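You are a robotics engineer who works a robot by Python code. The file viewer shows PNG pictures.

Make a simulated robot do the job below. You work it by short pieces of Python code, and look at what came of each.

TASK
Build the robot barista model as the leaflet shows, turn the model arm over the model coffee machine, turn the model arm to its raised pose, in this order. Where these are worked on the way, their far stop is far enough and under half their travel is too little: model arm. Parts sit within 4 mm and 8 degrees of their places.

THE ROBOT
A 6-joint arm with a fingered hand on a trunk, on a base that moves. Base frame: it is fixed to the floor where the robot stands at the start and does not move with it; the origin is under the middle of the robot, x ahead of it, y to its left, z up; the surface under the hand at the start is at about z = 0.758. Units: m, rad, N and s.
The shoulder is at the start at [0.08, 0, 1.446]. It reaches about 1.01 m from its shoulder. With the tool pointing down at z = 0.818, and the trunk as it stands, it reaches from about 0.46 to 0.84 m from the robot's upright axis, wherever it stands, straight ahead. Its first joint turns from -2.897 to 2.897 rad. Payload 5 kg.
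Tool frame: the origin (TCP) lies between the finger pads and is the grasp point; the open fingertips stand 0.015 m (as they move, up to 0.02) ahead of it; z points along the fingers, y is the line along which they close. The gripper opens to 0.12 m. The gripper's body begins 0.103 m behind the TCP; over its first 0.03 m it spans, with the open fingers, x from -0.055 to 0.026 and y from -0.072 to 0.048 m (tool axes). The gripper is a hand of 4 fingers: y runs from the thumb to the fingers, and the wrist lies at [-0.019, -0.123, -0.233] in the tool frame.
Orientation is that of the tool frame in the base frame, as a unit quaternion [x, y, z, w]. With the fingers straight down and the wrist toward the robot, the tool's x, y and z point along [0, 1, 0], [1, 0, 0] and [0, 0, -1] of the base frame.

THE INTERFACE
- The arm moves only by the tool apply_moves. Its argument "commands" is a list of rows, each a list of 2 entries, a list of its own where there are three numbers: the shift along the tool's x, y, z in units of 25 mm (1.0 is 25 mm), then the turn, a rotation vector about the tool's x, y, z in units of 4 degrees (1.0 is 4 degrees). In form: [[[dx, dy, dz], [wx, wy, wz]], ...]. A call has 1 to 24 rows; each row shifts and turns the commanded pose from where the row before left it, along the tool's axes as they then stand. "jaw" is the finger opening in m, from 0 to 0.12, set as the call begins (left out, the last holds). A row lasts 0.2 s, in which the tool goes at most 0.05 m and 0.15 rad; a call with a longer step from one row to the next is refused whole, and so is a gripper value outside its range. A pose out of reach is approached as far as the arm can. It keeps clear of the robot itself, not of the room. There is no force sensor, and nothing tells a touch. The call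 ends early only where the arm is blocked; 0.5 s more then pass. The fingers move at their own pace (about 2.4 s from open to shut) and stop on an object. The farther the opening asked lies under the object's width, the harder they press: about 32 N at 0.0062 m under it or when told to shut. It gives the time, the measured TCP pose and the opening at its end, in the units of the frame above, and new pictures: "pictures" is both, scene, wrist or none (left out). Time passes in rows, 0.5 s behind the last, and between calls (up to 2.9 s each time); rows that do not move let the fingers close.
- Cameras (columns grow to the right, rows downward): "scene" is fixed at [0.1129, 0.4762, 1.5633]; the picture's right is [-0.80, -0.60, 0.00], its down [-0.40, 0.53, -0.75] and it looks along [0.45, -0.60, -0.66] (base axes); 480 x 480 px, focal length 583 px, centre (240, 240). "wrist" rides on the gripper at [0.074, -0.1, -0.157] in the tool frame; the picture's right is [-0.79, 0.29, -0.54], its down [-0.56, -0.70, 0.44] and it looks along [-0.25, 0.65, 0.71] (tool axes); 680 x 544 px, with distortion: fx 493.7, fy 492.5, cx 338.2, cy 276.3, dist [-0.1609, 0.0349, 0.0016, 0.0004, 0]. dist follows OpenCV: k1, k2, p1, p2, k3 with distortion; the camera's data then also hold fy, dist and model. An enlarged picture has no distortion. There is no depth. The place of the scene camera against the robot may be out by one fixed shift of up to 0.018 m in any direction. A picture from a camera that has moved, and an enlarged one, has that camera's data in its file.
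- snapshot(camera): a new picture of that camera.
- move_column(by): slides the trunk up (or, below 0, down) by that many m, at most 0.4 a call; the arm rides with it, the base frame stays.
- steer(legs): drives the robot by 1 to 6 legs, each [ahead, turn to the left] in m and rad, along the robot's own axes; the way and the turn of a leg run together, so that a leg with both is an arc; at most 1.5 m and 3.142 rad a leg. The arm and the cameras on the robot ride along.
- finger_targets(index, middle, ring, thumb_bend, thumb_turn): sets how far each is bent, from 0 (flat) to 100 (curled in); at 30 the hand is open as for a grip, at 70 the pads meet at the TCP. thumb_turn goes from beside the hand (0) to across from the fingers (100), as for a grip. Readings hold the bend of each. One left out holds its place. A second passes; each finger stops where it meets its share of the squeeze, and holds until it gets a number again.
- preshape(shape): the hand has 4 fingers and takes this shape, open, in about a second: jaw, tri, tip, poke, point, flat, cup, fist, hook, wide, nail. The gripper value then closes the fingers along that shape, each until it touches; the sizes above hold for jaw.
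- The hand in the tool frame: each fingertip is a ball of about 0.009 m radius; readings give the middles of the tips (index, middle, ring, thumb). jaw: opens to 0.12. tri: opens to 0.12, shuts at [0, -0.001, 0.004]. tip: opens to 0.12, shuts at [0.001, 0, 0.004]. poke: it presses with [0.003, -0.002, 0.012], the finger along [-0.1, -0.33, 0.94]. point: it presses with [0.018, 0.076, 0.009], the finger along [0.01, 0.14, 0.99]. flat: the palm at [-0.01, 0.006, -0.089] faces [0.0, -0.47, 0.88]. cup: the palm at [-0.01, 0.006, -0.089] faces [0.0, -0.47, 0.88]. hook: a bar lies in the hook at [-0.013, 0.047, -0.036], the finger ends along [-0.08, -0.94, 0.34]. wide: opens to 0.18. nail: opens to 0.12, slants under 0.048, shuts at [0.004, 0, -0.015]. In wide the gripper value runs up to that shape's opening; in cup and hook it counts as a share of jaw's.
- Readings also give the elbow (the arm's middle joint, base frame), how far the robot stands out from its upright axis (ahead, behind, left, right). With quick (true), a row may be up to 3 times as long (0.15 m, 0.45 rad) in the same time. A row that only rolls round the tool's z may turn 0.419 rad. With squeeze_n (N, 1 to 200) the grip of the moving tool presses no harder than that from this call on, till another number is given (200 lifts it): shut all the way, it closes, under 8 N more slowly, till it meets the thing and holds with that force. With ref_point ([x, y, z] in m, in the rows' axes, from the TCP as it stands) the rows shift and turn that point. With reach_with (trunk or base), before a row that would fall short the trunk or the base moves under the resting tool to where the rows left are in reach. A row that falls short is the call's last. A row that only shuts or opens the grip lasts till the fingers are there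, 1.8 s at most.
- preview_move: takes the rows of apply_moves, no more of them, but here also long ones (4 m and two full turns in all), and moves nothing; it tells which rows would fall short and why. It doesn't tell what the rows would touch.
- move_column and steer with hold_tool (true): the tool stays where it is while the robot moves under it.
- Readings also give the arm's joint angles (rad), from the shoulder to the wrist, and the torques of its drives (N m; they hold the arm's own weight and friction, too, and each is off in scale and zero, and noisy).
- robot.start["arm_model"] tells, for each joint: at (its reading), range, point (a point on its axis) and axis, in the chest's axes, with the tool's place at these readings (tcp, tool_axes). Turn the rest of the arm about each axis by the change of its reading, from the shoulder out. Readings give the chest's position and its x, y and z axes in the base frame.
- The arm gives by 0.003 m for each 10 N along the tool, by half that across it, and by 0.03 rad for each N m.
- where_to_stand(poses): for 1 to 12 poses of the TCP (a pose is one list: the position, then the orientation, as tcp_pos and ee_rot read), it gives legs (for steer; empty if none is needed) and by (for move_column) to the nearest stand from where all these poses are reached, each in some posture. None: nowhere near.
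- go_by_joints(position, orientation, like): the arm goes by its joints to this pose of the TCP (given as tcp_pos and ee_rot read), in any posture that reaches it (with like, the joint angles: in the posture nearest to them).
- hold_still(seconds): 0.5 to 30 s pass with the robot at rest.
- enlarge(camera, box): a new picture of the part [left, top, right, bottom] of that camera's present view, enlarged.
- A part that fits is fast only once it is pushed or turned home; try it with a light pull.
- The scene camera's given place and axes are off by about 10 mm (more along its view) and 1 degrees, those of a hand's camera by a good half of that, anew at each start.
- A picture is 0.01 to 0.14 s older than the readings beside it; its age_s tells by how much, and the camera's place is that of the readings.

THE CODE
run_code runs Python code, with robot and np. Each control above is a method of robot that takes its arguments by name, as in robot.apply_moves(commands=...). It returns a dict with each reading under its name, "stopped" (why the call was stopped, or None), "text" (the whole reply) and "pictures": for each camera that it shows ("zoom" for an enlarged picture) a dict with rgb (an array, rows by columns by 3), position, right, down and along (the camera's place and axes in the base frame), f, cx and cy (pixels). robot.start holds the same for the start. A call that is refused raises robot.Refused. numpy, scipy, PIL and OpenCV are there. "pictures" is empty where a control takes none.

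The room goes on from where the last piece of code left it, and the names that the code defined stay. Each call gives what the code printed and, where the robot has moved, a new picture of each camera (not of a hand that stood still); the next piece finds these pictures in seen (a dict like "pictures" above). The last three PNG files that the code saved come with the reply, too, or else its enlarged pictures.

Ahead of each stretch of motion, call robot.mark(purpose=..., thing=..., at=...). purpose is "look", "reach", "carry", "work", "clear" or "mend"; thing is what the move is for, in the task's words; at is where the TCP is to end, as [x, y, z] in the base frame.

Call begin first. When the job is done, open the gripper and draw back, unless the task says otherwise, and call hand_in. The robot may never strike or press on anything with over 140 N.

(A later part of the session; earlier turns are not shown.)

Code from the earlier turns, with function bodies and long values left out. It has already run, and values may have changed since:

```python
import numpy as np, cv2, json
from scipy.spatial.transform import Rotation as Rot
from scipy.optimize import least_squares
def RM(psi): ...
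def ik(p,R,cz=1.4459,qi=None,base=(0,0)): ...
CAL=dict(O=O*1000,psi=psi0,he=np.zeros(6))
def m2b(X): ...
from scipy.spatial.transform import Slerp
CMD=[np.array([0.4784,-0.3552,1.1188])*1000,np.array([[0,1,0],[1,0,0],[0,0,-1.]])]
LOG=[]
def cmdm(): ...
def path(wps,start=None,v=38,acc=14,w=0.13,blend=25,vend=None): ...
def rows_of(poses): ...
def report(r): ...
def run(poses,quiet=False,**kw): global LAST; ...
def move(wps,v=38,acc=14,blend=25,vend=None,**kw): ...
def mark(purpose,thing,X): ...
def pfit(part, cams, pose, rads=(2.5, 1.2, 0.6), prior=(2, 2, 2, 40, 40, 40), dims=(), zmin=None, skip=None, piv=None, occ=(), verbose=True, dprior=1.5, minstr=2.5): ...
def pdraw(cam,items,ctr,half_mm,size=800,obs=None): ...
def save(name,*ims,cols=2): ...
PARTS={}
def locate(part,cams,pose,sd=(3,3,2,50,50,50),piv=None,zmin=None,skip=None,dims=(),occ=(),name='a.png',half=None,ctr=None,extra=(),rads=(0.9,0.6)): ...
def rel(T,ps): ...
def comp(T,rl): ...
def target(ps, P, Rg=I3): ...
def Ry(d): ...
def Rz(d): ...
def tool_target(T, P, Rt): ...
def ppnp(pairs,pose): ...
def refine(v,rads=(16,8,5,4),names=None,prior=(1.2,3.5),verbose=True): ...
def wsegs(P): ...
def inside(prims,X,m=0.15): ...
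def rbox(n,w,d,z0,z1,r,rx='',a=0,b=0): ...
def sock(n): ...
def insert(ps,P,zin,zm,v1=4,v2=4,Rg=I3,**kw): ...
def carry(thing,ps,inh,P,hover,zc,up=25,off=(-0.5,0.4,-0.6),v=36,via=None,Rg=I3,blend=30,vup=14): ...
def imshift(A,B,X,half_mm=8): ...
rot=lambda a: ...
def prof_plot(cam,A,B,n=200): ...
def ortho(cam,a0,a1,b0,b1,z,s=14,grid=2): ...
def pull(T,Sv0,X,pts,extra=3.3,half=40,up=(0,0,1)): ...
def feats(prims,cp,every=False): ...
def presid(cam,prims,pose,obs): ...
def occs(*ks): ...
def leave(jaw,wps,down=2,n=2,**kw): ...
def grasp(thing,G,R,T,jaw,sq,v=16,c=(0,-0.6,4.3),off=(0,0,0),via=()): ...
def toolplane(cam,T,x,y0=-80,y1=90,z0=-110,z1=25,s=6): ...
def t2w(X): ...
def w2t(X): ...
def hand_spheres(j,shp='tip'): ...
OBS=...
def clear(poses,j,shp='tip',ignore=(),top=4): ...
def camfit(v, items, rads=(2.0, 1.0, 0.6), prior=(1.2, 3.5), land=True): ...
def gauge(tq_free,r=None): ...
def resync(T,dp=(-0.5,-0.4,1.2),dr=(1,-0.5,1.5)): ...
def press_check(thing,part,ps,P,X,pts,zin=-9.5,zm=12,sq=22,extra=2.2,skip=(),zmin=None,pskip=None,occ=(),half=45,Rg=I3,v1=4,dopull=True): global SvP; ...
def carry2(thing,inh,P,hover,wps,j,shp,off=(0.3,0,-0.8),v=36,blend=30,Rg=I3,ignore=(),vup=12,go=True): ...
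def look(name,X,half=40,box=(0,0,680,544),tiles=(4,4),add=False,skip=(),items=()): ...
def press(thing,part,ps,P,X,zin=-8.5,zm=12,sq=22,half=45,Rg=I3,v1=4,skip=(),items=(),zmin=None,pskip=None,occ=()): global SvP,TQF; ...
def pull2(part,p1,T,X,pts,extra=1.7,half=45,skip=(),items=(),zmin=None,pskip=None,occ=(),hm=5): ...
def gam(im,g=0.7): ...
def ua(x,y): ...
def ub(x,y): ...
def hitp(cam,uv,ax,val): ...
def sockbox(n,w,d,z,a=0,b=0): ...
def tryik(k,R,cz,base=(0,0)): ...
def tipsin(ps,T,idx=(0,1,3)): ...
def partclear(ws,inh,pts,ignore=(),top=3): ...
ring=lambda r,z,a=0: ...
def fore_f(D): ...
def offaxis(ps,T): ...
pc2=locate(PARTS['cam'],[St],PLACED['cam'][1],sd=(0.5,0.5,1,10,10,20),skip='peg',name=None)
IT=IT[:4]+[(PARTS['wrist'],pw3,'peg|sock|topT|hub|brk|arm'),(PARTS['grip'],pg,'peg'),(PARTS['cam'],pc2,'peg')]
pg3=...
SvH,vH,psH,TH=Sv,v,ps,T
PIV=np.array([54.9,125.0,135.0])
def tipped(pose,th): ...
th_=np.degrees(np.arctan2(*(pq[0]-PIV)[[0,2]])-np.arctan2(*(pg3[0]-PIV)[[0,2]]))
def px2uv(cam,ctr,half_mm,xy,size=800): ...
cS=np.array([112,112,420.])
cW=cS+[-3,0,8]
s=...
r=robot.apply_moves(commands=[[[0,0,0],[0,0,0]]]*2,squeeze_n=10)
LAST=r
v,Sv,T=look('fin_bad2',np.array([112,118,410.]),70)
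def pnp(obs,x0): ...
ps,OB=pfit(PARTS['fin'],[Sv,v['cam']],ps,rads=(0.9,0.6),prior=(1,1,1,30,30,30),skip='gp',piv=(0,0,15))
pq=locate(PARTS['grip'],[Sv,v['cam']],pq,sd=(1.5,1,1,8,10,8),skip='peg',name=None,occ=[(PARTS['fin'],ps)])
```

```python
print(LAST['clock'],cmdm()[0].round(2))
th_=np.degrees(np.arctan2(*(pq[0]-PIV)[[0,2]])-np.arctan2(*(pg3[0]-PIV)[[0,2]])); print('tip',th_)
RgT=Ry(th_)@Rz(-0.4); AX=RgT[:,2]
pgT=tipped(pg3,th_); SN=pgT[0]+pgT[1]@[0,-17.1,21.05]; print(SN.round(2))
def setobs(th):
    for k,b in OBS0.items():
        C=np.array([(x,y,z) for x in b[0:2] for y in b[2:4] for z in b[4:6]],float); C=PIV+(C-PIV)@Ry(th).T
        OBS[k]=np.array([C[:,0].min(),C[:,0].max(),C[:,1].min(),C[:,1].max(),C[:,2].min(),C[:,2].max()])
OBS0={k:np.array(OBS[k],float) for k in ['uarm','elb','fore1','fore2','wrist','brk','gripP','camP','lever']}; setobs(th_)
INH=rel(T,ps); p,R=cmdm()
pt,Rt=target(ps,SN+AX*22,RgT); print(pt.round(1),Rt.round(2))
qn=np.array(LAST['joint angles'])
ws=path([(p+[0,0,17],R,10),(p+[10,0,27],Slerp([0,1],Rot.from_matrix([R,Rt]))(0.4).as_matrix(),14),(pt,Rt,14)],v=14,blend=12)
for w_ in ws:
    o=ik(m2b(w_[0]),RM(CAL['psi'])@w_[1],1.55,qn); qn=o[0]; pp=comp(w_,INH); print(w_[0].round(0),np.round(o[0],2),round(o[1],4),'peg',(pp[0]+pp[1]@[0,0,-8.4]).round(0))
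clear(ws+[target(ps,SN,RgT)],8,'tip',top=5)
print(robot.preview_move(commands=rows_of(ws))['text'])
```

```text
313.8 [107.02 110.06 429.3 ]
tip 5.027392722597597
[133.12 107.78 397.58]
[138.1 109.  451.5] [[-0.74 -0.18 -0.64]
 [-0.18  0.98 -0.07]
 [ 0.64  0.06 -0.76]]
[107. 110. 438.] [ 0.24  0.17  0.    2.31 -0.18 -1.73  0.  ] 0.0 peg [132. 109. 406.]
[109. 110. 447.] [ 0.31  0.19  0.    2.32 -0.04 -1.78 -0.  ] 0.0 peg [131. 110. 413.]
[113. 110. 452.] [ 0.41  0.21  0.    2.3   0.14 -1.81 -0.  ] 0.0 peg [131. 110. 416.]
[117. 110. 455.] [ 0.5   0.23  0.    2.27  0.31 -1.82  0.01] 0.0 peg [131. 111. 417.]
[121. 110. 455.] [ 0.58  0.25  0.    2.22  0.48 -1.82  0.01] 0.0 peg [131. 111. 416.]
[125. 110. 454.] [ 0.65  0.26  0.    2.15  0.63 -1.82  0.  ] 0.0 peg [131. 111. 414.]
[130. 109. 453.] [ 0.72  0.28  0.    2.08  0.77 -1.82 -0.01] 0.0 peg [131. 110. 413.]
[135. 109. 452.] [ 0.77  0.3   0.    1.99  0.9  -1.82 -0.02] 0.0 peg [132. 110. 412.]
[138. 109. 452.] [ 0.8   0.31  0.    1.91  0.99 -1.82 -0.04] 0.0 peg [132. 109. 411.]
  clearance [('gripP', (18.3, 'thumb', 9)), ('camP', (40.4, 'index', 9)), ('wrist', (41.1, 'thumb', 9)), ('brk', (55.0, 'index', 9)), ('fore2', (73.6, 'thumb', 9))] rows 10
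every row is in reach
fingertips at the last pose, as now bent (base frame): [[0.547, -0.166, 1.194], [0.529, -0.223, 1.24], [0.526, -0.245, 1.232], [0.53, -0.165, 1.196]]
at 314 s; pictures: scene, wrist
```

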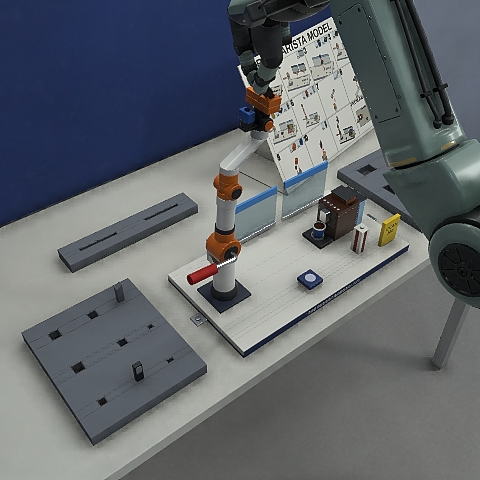

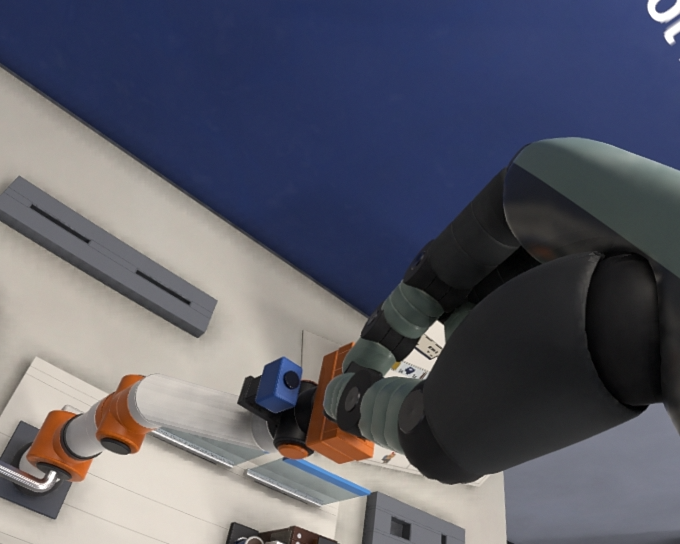

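```python
mark('mend','black finger',pt)
r=move([(p+[0,0,17],R)],v=9,vend=5)
v,Sv,T=look('fin_up',np.array([115,118,420.]),70)
ps=locate(PARTS['fin'],[Sv,v['cam']],comp(T,INH),sd=(1.5,1.5,1,100,80,100),piv=(0,0,30),skip='gp',name=None); print(ps[1].round(2),tipsin(ps,T,(0,3)))
cS=np.array([116,110,432.]); cW=cS+[-3,0,8]
save('a.png',pdraw(Sv,[(PARTS['fin'],ps)],cS,36),pdraw(v['cam'],[(PARTS['fin'],ps)],cW,36))
```

```text
t=314.7 stop=None tcp=[107.8 107.5 449.8] err=[ 0.8 -2.6  3.5] rerr=[ 4. -2. -1.] open=7.4 chest=1.5492 q=[0.243, 0.18, 0.0, 2.334, -0.176, -1.768, -0.007]
   tips [[2.7, 8.0, 3.3], [-11.2, -2.5, -68.9], [-33.1, -5.2, -78.1], [4.1, -9.7, 2.0]] tq [-0.27, 14.93, -0.69, 7.63, -0.4, 1.43, 0.03]
fin_up n 35 med 0.11 bad {} dp [ 0.35 -0.39 -2.24] dr [ 0.3 -0.1  0.9] sd [0.22 0.23 0.25 0.43 0.27 0.23]
  tool vis [108.25 107.82 447.93] vs cmd [ 1.23 -2.24  1.63] [ 2.3 -2.6  0.7] vs read [ 0.5  0.4 -1.8]
  search [ -0.8  -2.2   1.  -83.7  51.9   7.4] score 0.29
  n 11 med mm 0.08 bad {}
  n 6 med mm 0.11 bad {}
  pose [126.01 103.58 422.23] rot deg [ -0.26 -39.3  -18.02] sd [0.25 0.37 0.21] [0.67 0.21 0.76] {}
[[ 0.73  0.29 -0.62]
 [-0.28  0.95  0.11]
 [ 0.62  0.1   0.78]] [[-3.2, 9.0, 31.1], [-1.3, -8.7, 30.8]]
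at 315 s; pictures: scene, wrist, a.png
```

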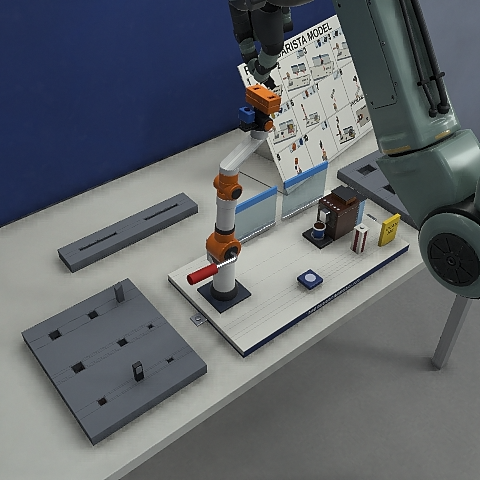

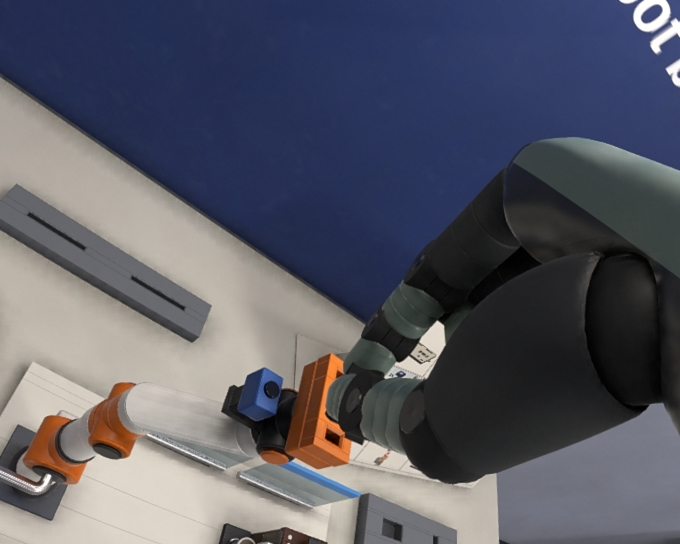

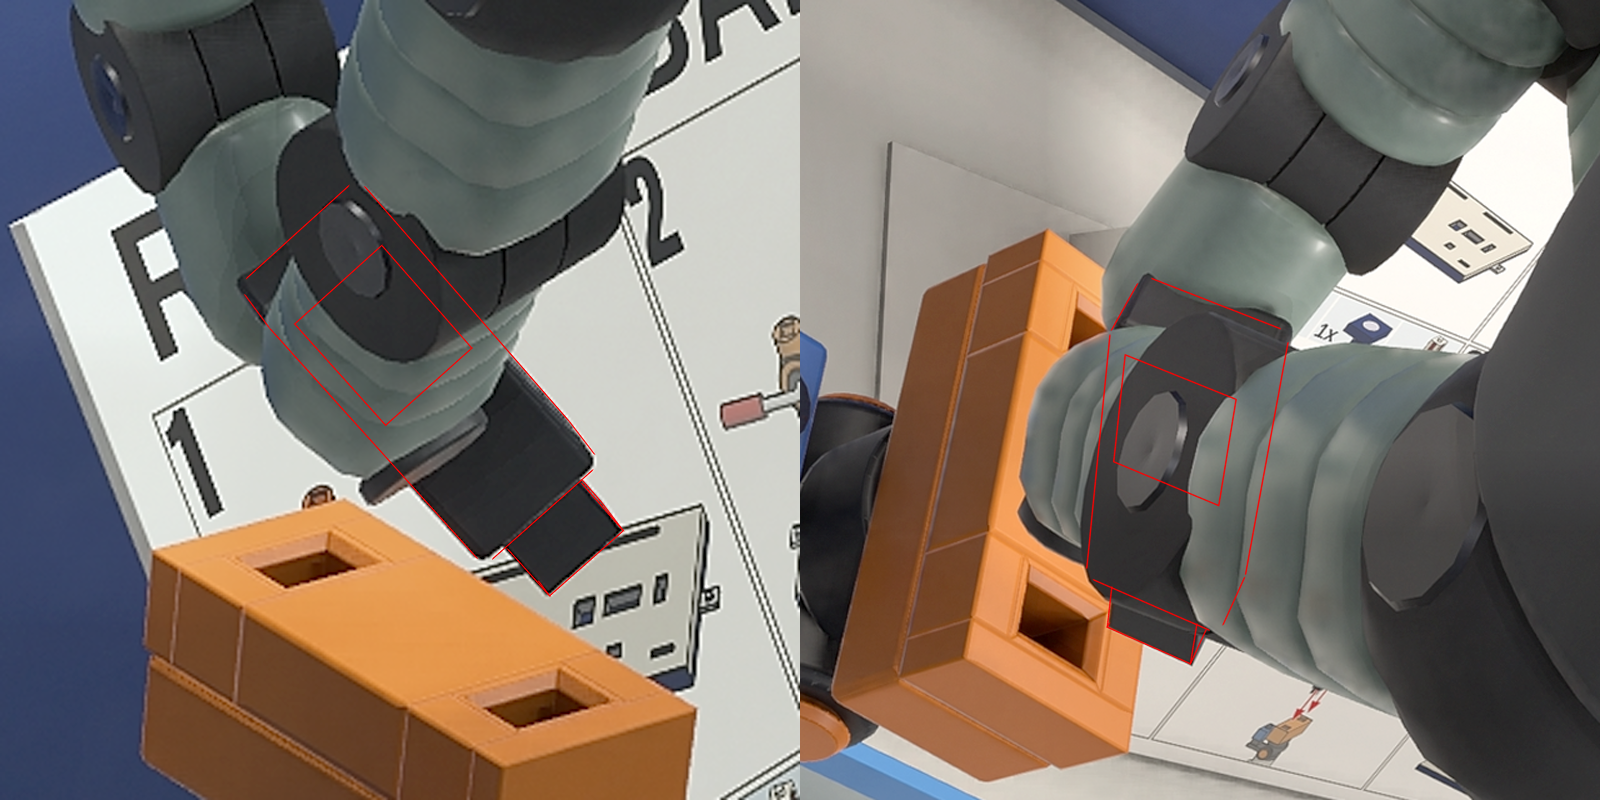

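```python
INH=rel(T,ps); p,R=cmdm()
pt,Rt=target(ps,SN+AX*19,RgT)
ws=path([((p+pt)/2+[0,0,7],Slerp([0,1],Rot.from_matrix([R,Rt]))(0.5).as_matrix(),14),(pt,Rt,14)],v=14,blend=12,w=0.11)
for w_ in ws:
    pp=comp(w_,INH); print('peg',(pp[0]+pp[1]@[0,0,-8.4]).round(0),end=' ')
print(); ref=run(ws)
Xw=np.array([128,118,412.])
def tower_items(th):
    return [(part,tipped(pose,th),sk) for part,pose,sk in IT0]
IT0=list(IT)
v,Sv,T=look('fin_over2',Xw,70)
pq=locate(PARTS['grip'],[Sv],pgT,sd=(1.5,0.5,0.5,5,5,5),skip='peg',name=None)
th_=np.degrees(np.arctan2(*(pq[0]-PIV)[[0,2]])-np.arctan2(*(pg3[0]-PIV)[[0,2]])); print('tip',th_)
IT=tower_items(th_); T=camfit(v,IT)
ps=locate(PARTS['fin'],[Sv,v['cam']],comp(T,INH),sd=(1.5,1.5,1,60,60,60),piv=(0,0,30),skip='gp',name=None); print(ps[1].round(2),tipsin(ps,T,(0,3)))
pq=locate(PARTS['grip'],[Sv,v['cam']],pq,sd=(1,1,0.5,8,8,8),skip='peg',name=None,occ=[(PARTS['fin'],ps)])
print('peg tip',(ps[0]+ps[1]@[0,0,-8.4]).round(2),'socket',(pq[0]+pq[1]@[0,-17.1,21.05]).round(2))
cS=np.array([134,110,420.])
save('a.png',*[pdraw(c,[(PARTS['fin'],ps),(PARTS['grip'],pq)],cS,45) for c in (Sv,v['cam'])])
```

```text
peg [131. 106. 414.] peg [131. 107. 414.] peg [131. 108. 414.] peg [131. 108. 414.] peg [132. 109. 413.] peg [132. 109. 411.] peg [131. 109. 409.] peg [131. 109. 408.] 
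t=316.9 stop=None tcp=[138.6 108.7 451.1] err=[ 1.8 -2.1  3.5] rerr=[ 8.  5. -2.] open=6.2 chest=1.5492 q=[0.805, 0.243, 0.0, 1.995, 0.962, -1.724, -0.052]
   tips [[2.7, 8.0, 3.3], [-11.2, -2.5, -68.9], [-33.1, -5.2, -78.1], [2.8, -9.2, 3.2]] tq [-0.03, 16.05, -0.17, 8.32, 1.13, 1.2, 0.01]
fin_over2 n 19 med 0.09 bad {} dp [-0.68 -0.88 -1.17] dr [ 3.1  0.8 -2. ] sd [0.59 0.33 0.57 0.45 0.96 0.48]
  tool vis [136.86 109.2  449.14] vs cmd [-0.01 -1.68  1.53] [12.9  2.2 -3.3] vs read [-1.8  0.5 -1.9]
  search [-0.6  0.   0.1  2.2 -2.1 -1.6] score 0.54
  n 17 med mm 0.11 bad {'s2T.r': 0.4}
  pose [130.66 124.84 376.81] rot deg [ 0.22  4.65 -0.29] sd [0.35 0.38 0.27] [0.13 0.22 0.17] {}
tip 4.850790233962991
  camfit dp [-1.07 -0.97  0.9 ] dr [ 1.9 -0.9 -2.6] tool [136.79 108.95 450.98] vs cmd [-0.08 -1.93  3.37] [(1, np.float64(0.07)), (11, np.float64(0.04)), (4, np.float64(0.16)), (11, np.float64(0.11)), (7, np.float64(0.22)), (12, np.float64(0.12)), (12, np.float64(0.16))] 19 0.35
  search [  0.5   1.   -0.7  78.7  15.3 106.7] score 0.22
  n 9 med mm 0.1 bad {'bodyB.f': 0.5}
  n 4 med mm 0.01 bad {}
  pose [131.88 110.77 419.08] rot deg [4.56 6.3  7.4 ] sd [0.07 0.11 0.14] [0.23 0.22 0.8 ] {}
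[[ 0.99 -0.12  0.11]
 [ 0.13  0.99 -0.07]
 [-0.1   0.09  0.99]] [[-2.7, 8.4, 31.4], [-2.8, -8.8, 30.6]]
  search [-0.2 -0.1  0.1  1.3  0.2 -1.4] score 0.41
  n 16 med mm 0.09 bad {'s2T.r': 0.4}
  n 12 med mm 0.16 bad {'s1T.b': -0.4}
  pose [130.53 124.73 376.92] rot deg [ 0.22  4.55 -0.24] sd [0.07 0.07 0.05] [0.12 0.19 0.12] {}
peg tip [130.91 111.38 410.76] socket [132.13 107.54 397.84]
at 317 s; pictures: scene, wrist, a.png
```

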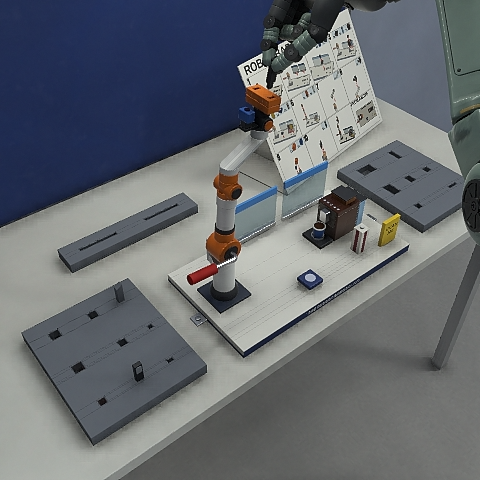

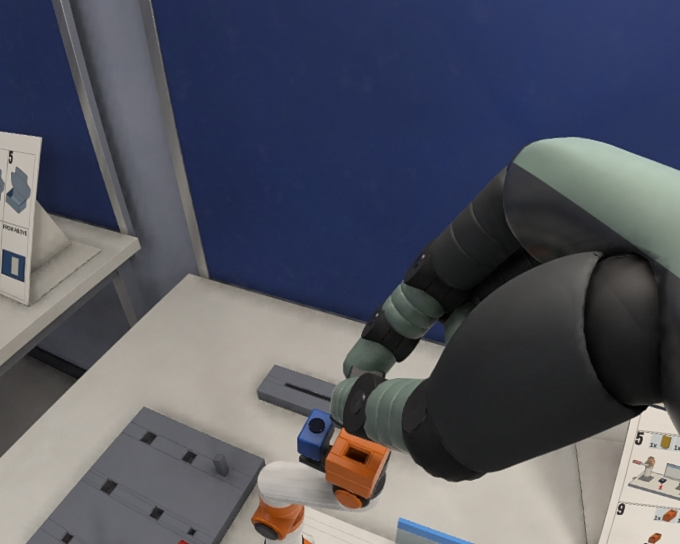

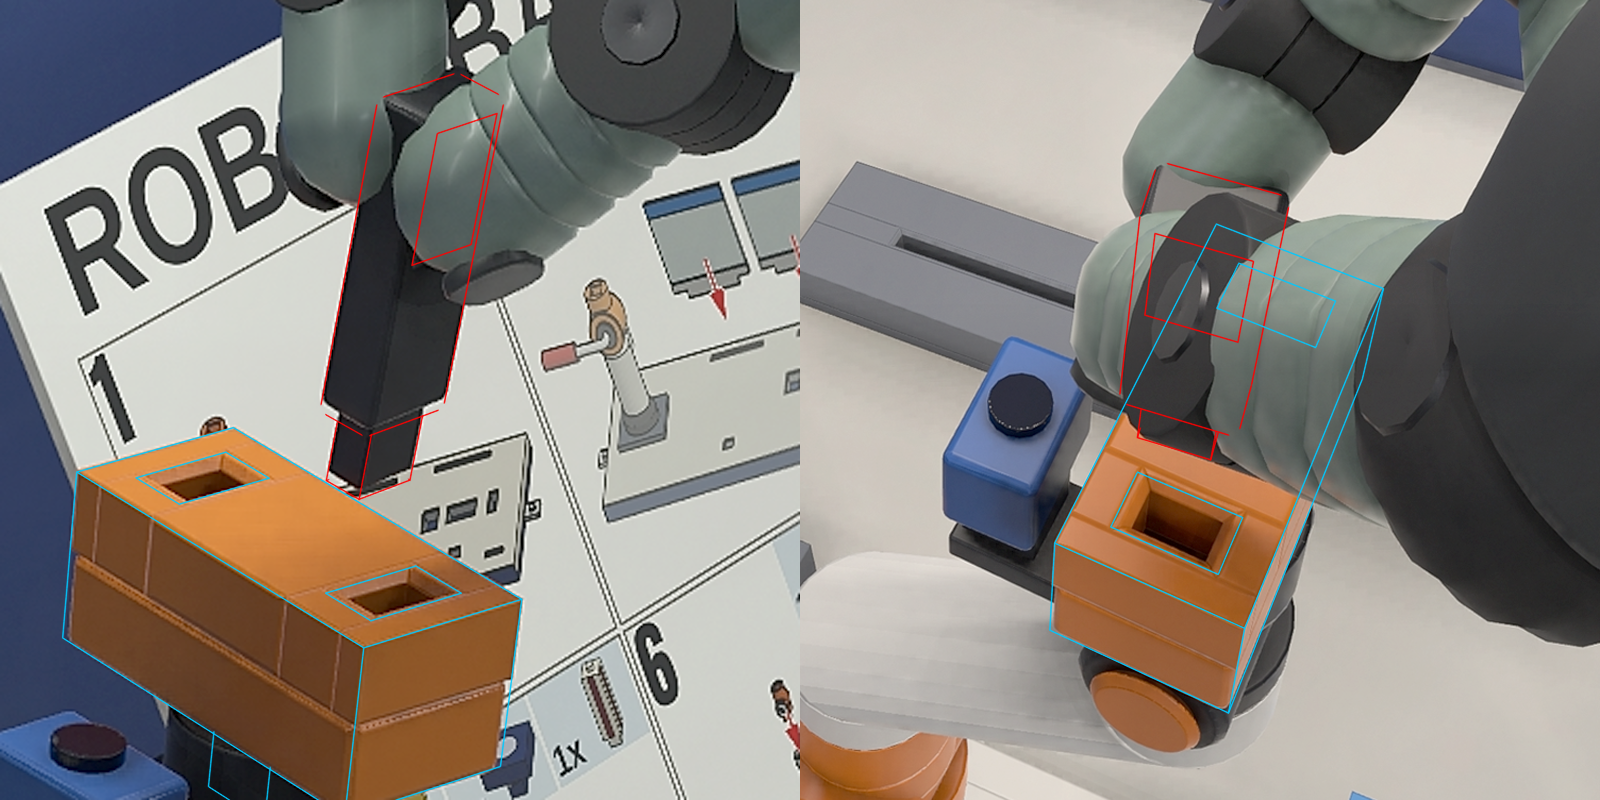

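```python
res=[]
for yw in (4,10,16):
    p0_=(ps[0]+[0,0,0.5],Rot.from_rotvec(np.radians([4.5,6.3,0])).as_matrix()@Rz(yw))
    pz,OB=pfit(PARTS['fin'],[Sv,v['cam']],p0_,rads=(1.2,0.8,0.5),prior=(1.5,1.5,1.5,60,60,120),skip=['gp','gp|bodyV|bodyB|pegV'],piv=(0,0,15)); res.append((pz,OB))
pz,OB=res[1]
print('peg tip',(pz[0]+pz[1]@[0,0,-8.4]).round(2))
cS=np.array([133,110,428.])
save('a.png',*[pdraw(c,[(PARTS['fin'],pz)],cS,30,obs=o) for c,o in zip((Sv,v['cam']),OB)]); save('b.png',*[pdraw(c,[],cS-[0,0,12],18) for c in (Sv,v['cam'])])
```

```text
n 8 med mm 0.06 bad {}
  n 3 med mm 0.03 bad {}
  pose [131.92 110.84 418.99] rot deg [4.69 6.16 7.99] sd [0.11 0.16 0.2 ] [0.25 0.4  0.88] {}
  n 9 med mm 0.07 bad {'pegB.f': -0.4}
  n 2 med mm 0.0 bad {}
  pose [131.47 110.15 420.19] rot deg [3.72 7.37 7.8 ] sd [0.11 0.16 0.21] [0.37 0.37 0.93] {}
  n 8 med mm 0.05 bad {}
  n 3 med mm 0.03 bad {}
  pose [131.94 110.87 418.94] rot deg [4.71 6.1  8.14] sd [0.11 0.17 0.21] [0.26 0.39 0.88] {}
peg tip [130.35 110.62 411.88]
at 317 s; pictures: a.png, b.png
```

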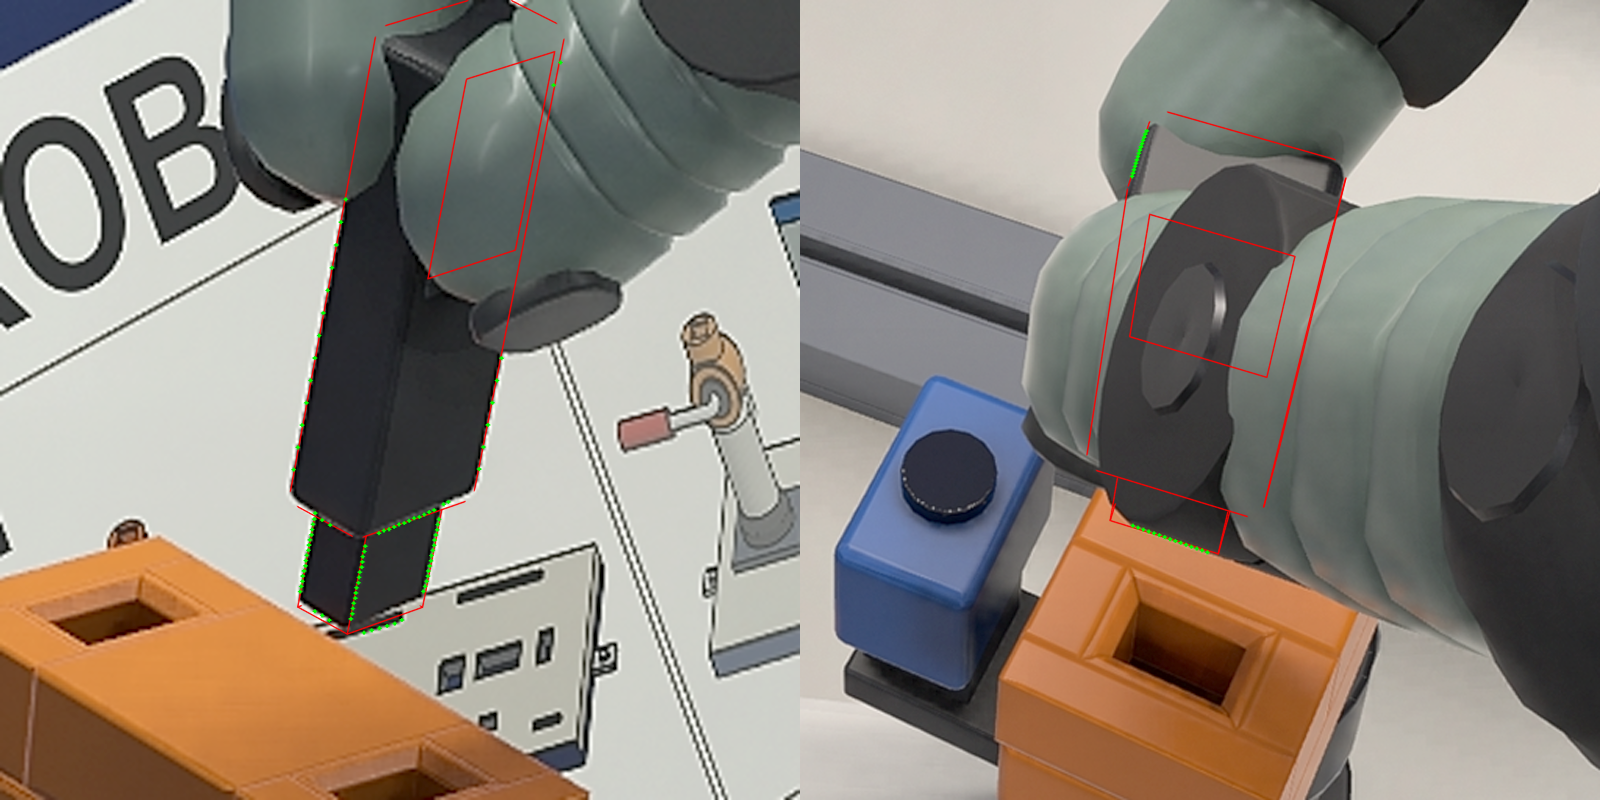

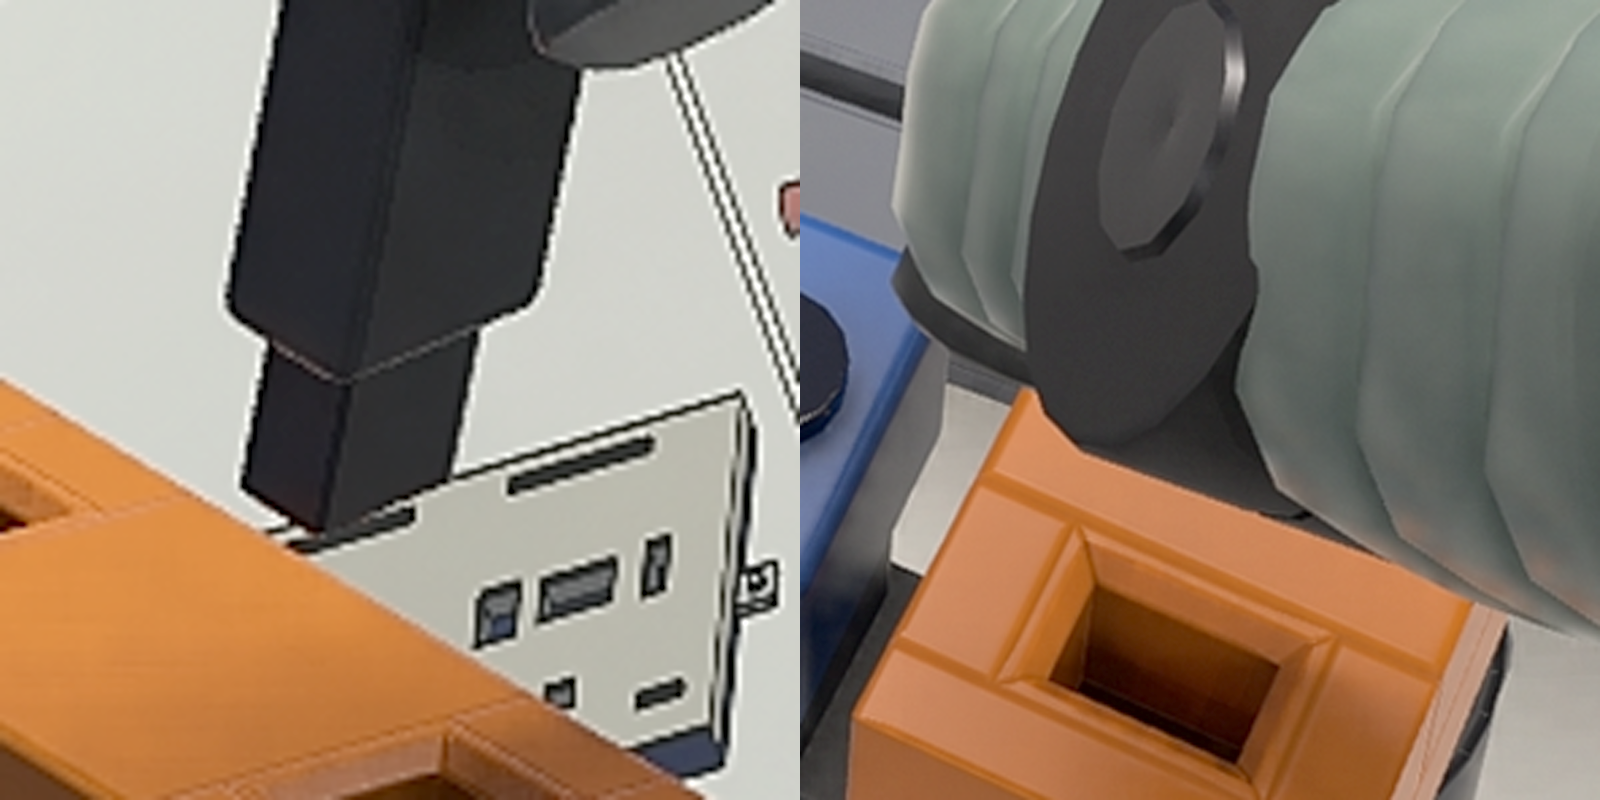

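```python
cS=np.array([133,110,428.])
pz=pnp([(Sv,cS-[0,0,12],18,[((-4.4,2.5,-8.4),(241,486)),((-4.4,-2.5,-8.4),(325,531)),((-6.7,3.6,0.3),(227,306)),((-6.7,-3.6,0.3),(343,380)),((6.7,-3.6,0.3),(535,303))]),
        (Sv,cS,30,[((-6.7,3.6,37.3),(385,42))]),(v['cam'],cS,30,[((-6.7,3.6,37.3),(353,124)),((6.7,3.6,37.3),(540,163))])],np.r_[ps[0],Rot.from_matrix(ps[1]).as_rotvec()])
print(np.degrees(Rot.from_matrix(pz[1]).as_rotvec()).round(1),(pz[0]+pz[1]@[0,0,-8.4]).round(2))
RgT=Ry(4.7)@Rz(-0.3); AX=RgT[:,2]; SN=np.array([132.25,107.65,397.8])
pm=((pz[0]+res[0][0][0])/2,Rot.from_matrix([pz[1],res[0][0][1]]).mean().as_matrix()); INH=rel(T,pm)
pt,Rt=target(pm,SN+AX*12.5,RgT)
r=move([(pt,Rt)],v=6,vend=3); ref=r
v,Sv,T=look('fin_over3',Xw,70,items=IT)
ps=locate(PARTS['fin'],[Sv,v['cam']],comp(T,INH),sd=(1,1,1,30,30,50),piv=(0,0,30),skip='gp',name=None,occ=[(PARTS['grip'],pq)]); print(tipsin(ps,T,(0,3)))
print('peg tip',(ps[0]+ps[1]@[0,0,-8.4]).round(2),'vs axis',(RgT.T@(ps[0]+ps[1]@[0,0,-8.4]-SN)).round(2))
cS=np.array([134,108,418.])
save('a.png',*[pdraw(c,[(PARTS['fin'],ps),(PARTS['grip'],pq)],cS,36) for c in (Sv,v['cam'])]); save('b.png',*[pdraw(c,[],SN+[0,0,4],16) for c in (Sv,v['cam'])])
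```

```text
[132.9 111.6 419.8] [-0.1 -0.2 -0.   0.  -0.1  0.3  0.2  0.1  0.  -0.2 -0.1 -0.2 -0.2 -0.1  0.2  0.2]
[7.1 4.9 9.6] [132.11 112.62 411.5 ]
t=317.9 stop=None tcp=[138.1 108.1 441.6] err=[ 0.6 -1.6  3.1] rerr=[ 3.  2. -3.] open=6.2 chest=1.5504 q=[0.768, 0.216, 0.0, 2.061, 0.81, -1.728, 0.115]
   tips [[2.7, 8.0, 3.3], [-11.2, -2.5, -68.9], [-33.1, -5.2, -78.1], [1.2, -8.1, 1.8]] tq [-0.11, 15.41, -0.39, 8.03, 1.09, 1.21, -0.11]
  camfit dp [-2.3   0.32 -1.83] dr [ 0.3 -3.2 -2.6] tool [137.03 108.58 440.83] vs cmd [-0.43 -1.14  2.39] [(6, np.float64(0.13)), (12, np.float64(0.06)), (3, np.float64(0.2)), (11, np.float64(0.08)), (5, np.float64(0.21)), (10, np.float64(0.11)), (12, np.float64(0.09))] 36 0.34
  tool vis [137.03 108.58 440.83] vs cmd [-0.43 -1.14  2.39] [ 5.4 -1.6 -4.9] vs read [-1.1  0.5 -0.7]
  search [ 0.4 -0.2  0.8 34.7  0.7 32.3] score 0.24
  n 9 med mm 0.05 bad {}
  n 5 med mm 0.12 bad {'bodyB.r': -0.5}
  pose [133.58 108.57 409.95] rot deg [1.17 4.98 2.49] sd [0.06 0.18 0.14] [0.44 0.21 0.77] {}
[[-2.6, 8.9, 29.8], [-1.9, -7.4, 30.1]]
peg tip [132.85 108.73 401.58] vs axis [0.28 1.08 3.82]
at 318 s; pictures: scene, wrist, a.png, b.png
```

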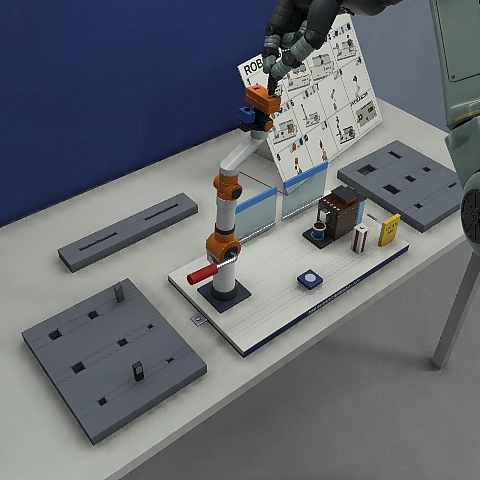

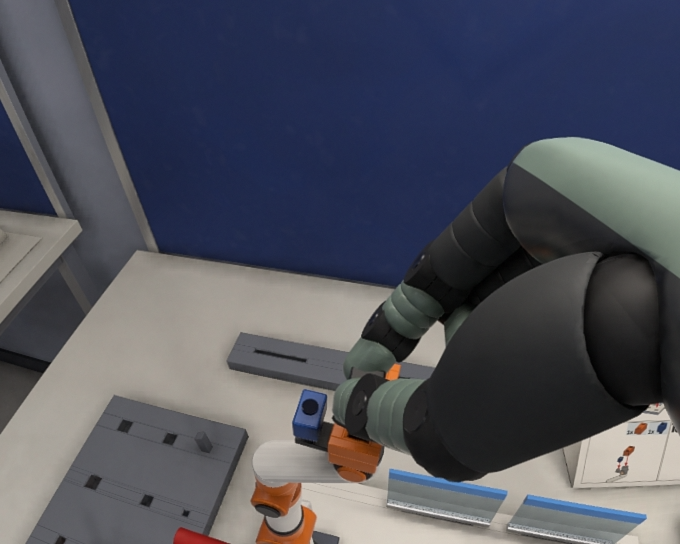

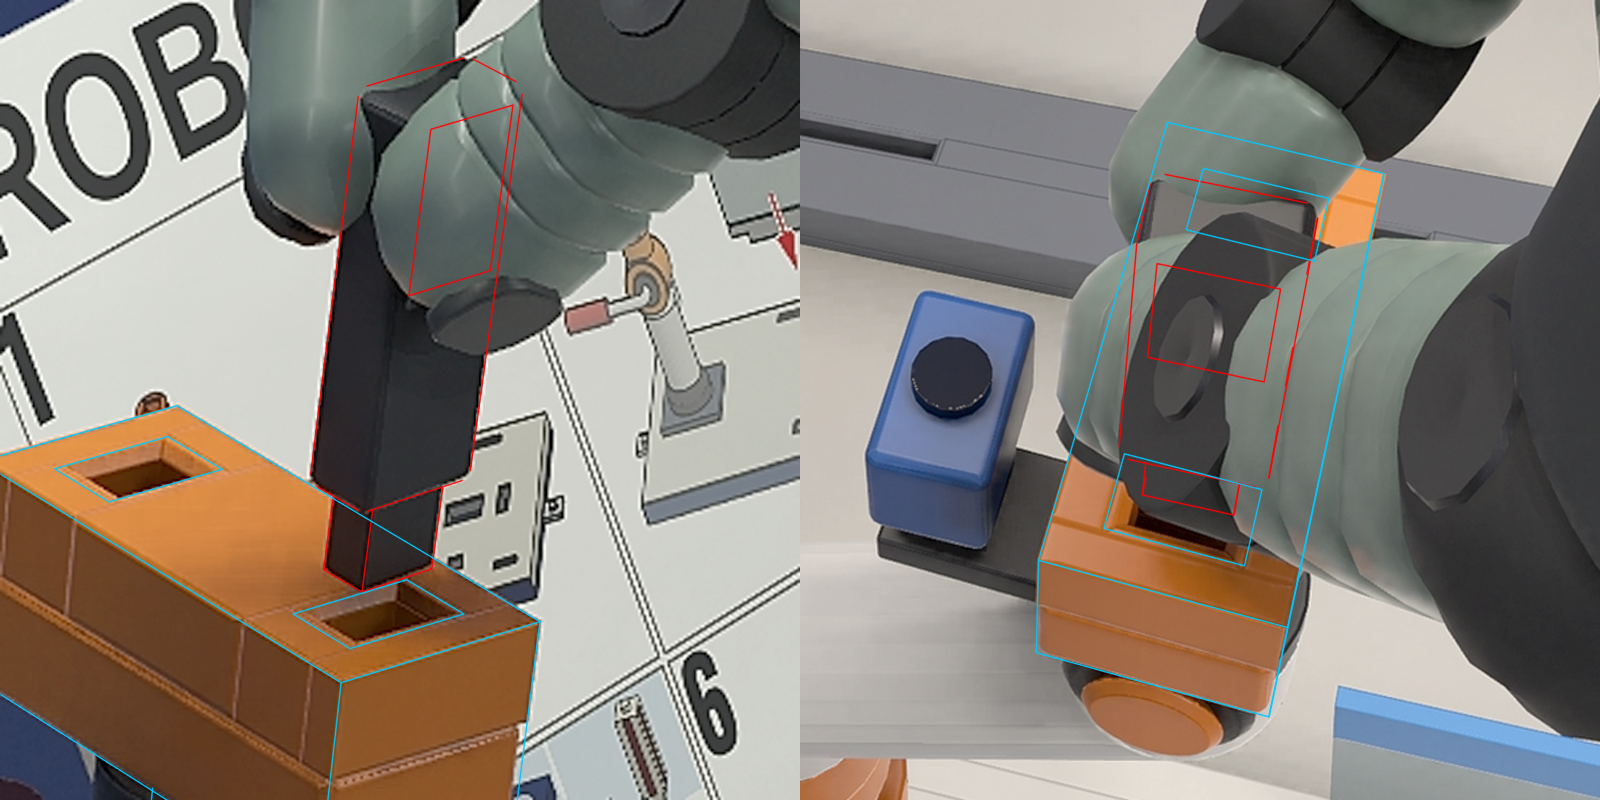

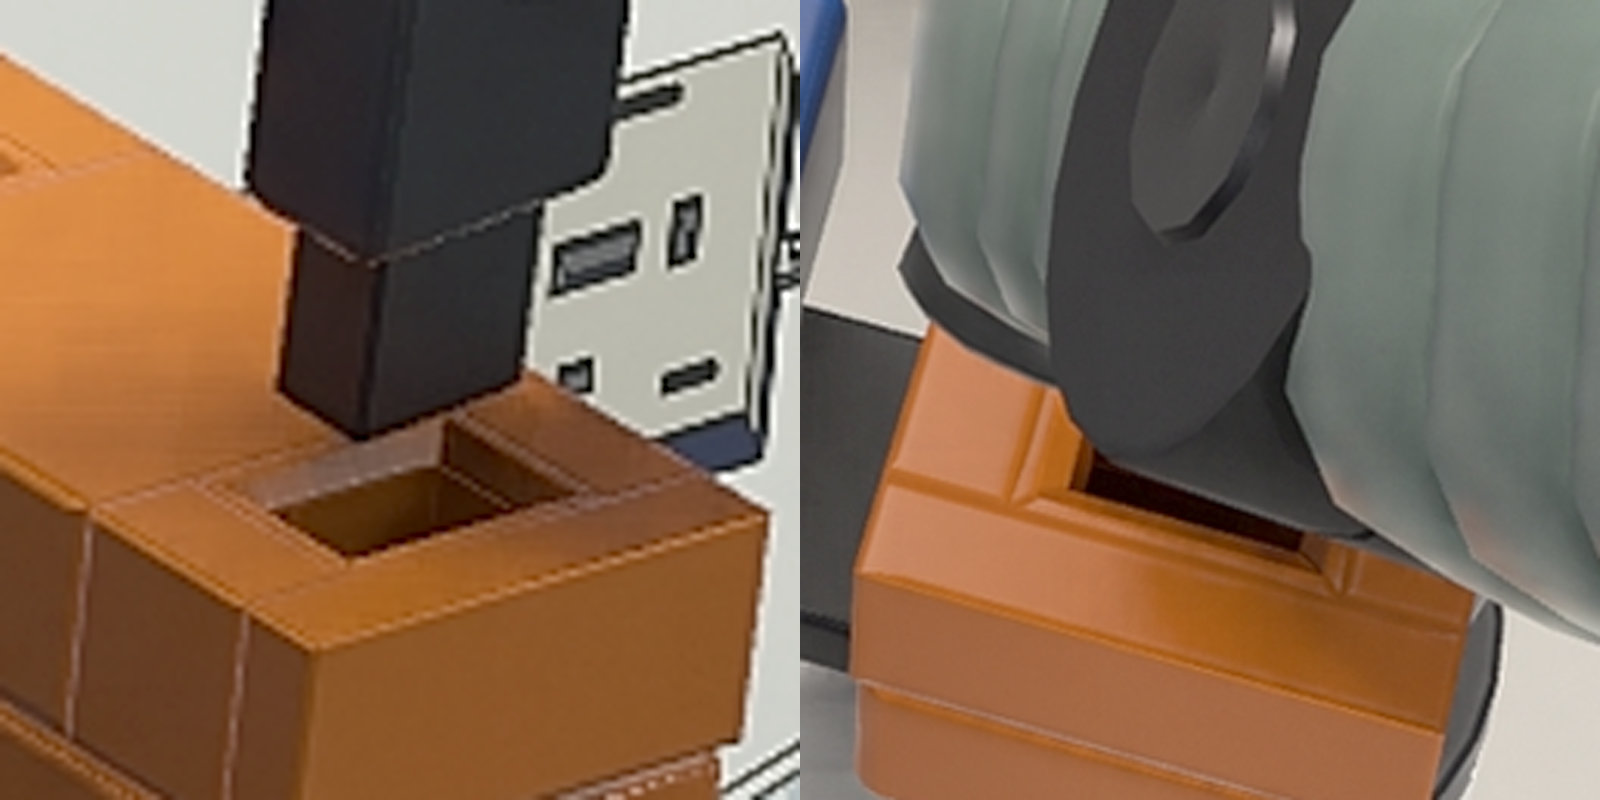

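```python
cB=SN+[0,0,4]
pz=pnp([(Sv,cB,16,[((-4.45,2.5,-8.4),(277,391)),((-4.45,-2.5,-8.4),(360,441)),((4.45,-2.5,-8.4),(522,381)),((-6.7,3.6,0.3),(246,190)),((-6.7,-3.6,0.3),(372,264)),((6.7,-3.6,0.3),(607,175))]),
        (Sv,cS,36,[((-6.7,3.6,37.3),(364,97)),((6.7,3.6,37.3),(466,60))]),(v['cam'],cS,36,[((-6.7,3.6,37.3),(357,181)),((6.7,3.6,37.3),(513,207))])],np.r_[ps[0],Rot.from_matrix(ps[1]).as_rotvec()])
print(np.degrees(Rot.from_matrix(pz[1]).as_rotvec()).round(1),'vs axis',(RgT.T@(pz[0]+pz[1]@[0,0,-8.4]-SN)).round(2))
pz2,OB=pfit(PARTS['fin'],[Sv,v['cam']],pz,rads=(0.8,0.5),prior=(1.5,1.5,1.5,60,60,120),skip=['gp','gp|bodyV|bodyB|peg'],piv=(0,0,15))
print('vs axis',(RgT.T@(pz2[0]+pz2[1]@[0,0,-8.4]-SN)).round(2))
# the same check on the first hover, where both cameras saw the whole finger
save('a.png',pdraw(SvH,[(PARTS['fin'],psH)],psH[0]+[0,0,34],10),pdraw(vH['cam'],[(PARTS['fin'],psH)],psH[0]+[0,0,34],10),pdraw(Sv,[(PARTS['fin'],pz2)],pz2[0]+pz2[1]@[0,0,34],10),pdraw(v['cam'],[(PARTS['fin'],pz2)],pz2[0]+pz2[1]@[0,0,34],10))
```

```text
[134.5 109.6 409.4] [-0.1 -0.1  0.2  0.  -0.1 -0.1 -0.1  0.1  0.   0.2  0.1  0.  -0.2 -0.   0.2 -0.1 -0.3  0.   0.3 -0. ]
[3.3 3.5 4.5] vs axis [1.48 2.39 3.39]
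  n 9 med mm 0.02 bad {}
  n 1 med mm 0.0 bad {}
  pose [135.09 110.24 408.74] rot deg [3.58 2.27 3.19] sd [0.17 0.25 0.21] [0.43 0.53 1.07] {}
vs axis [2.26 3.12 2.76]
at 318 s; pictures: a.png
```

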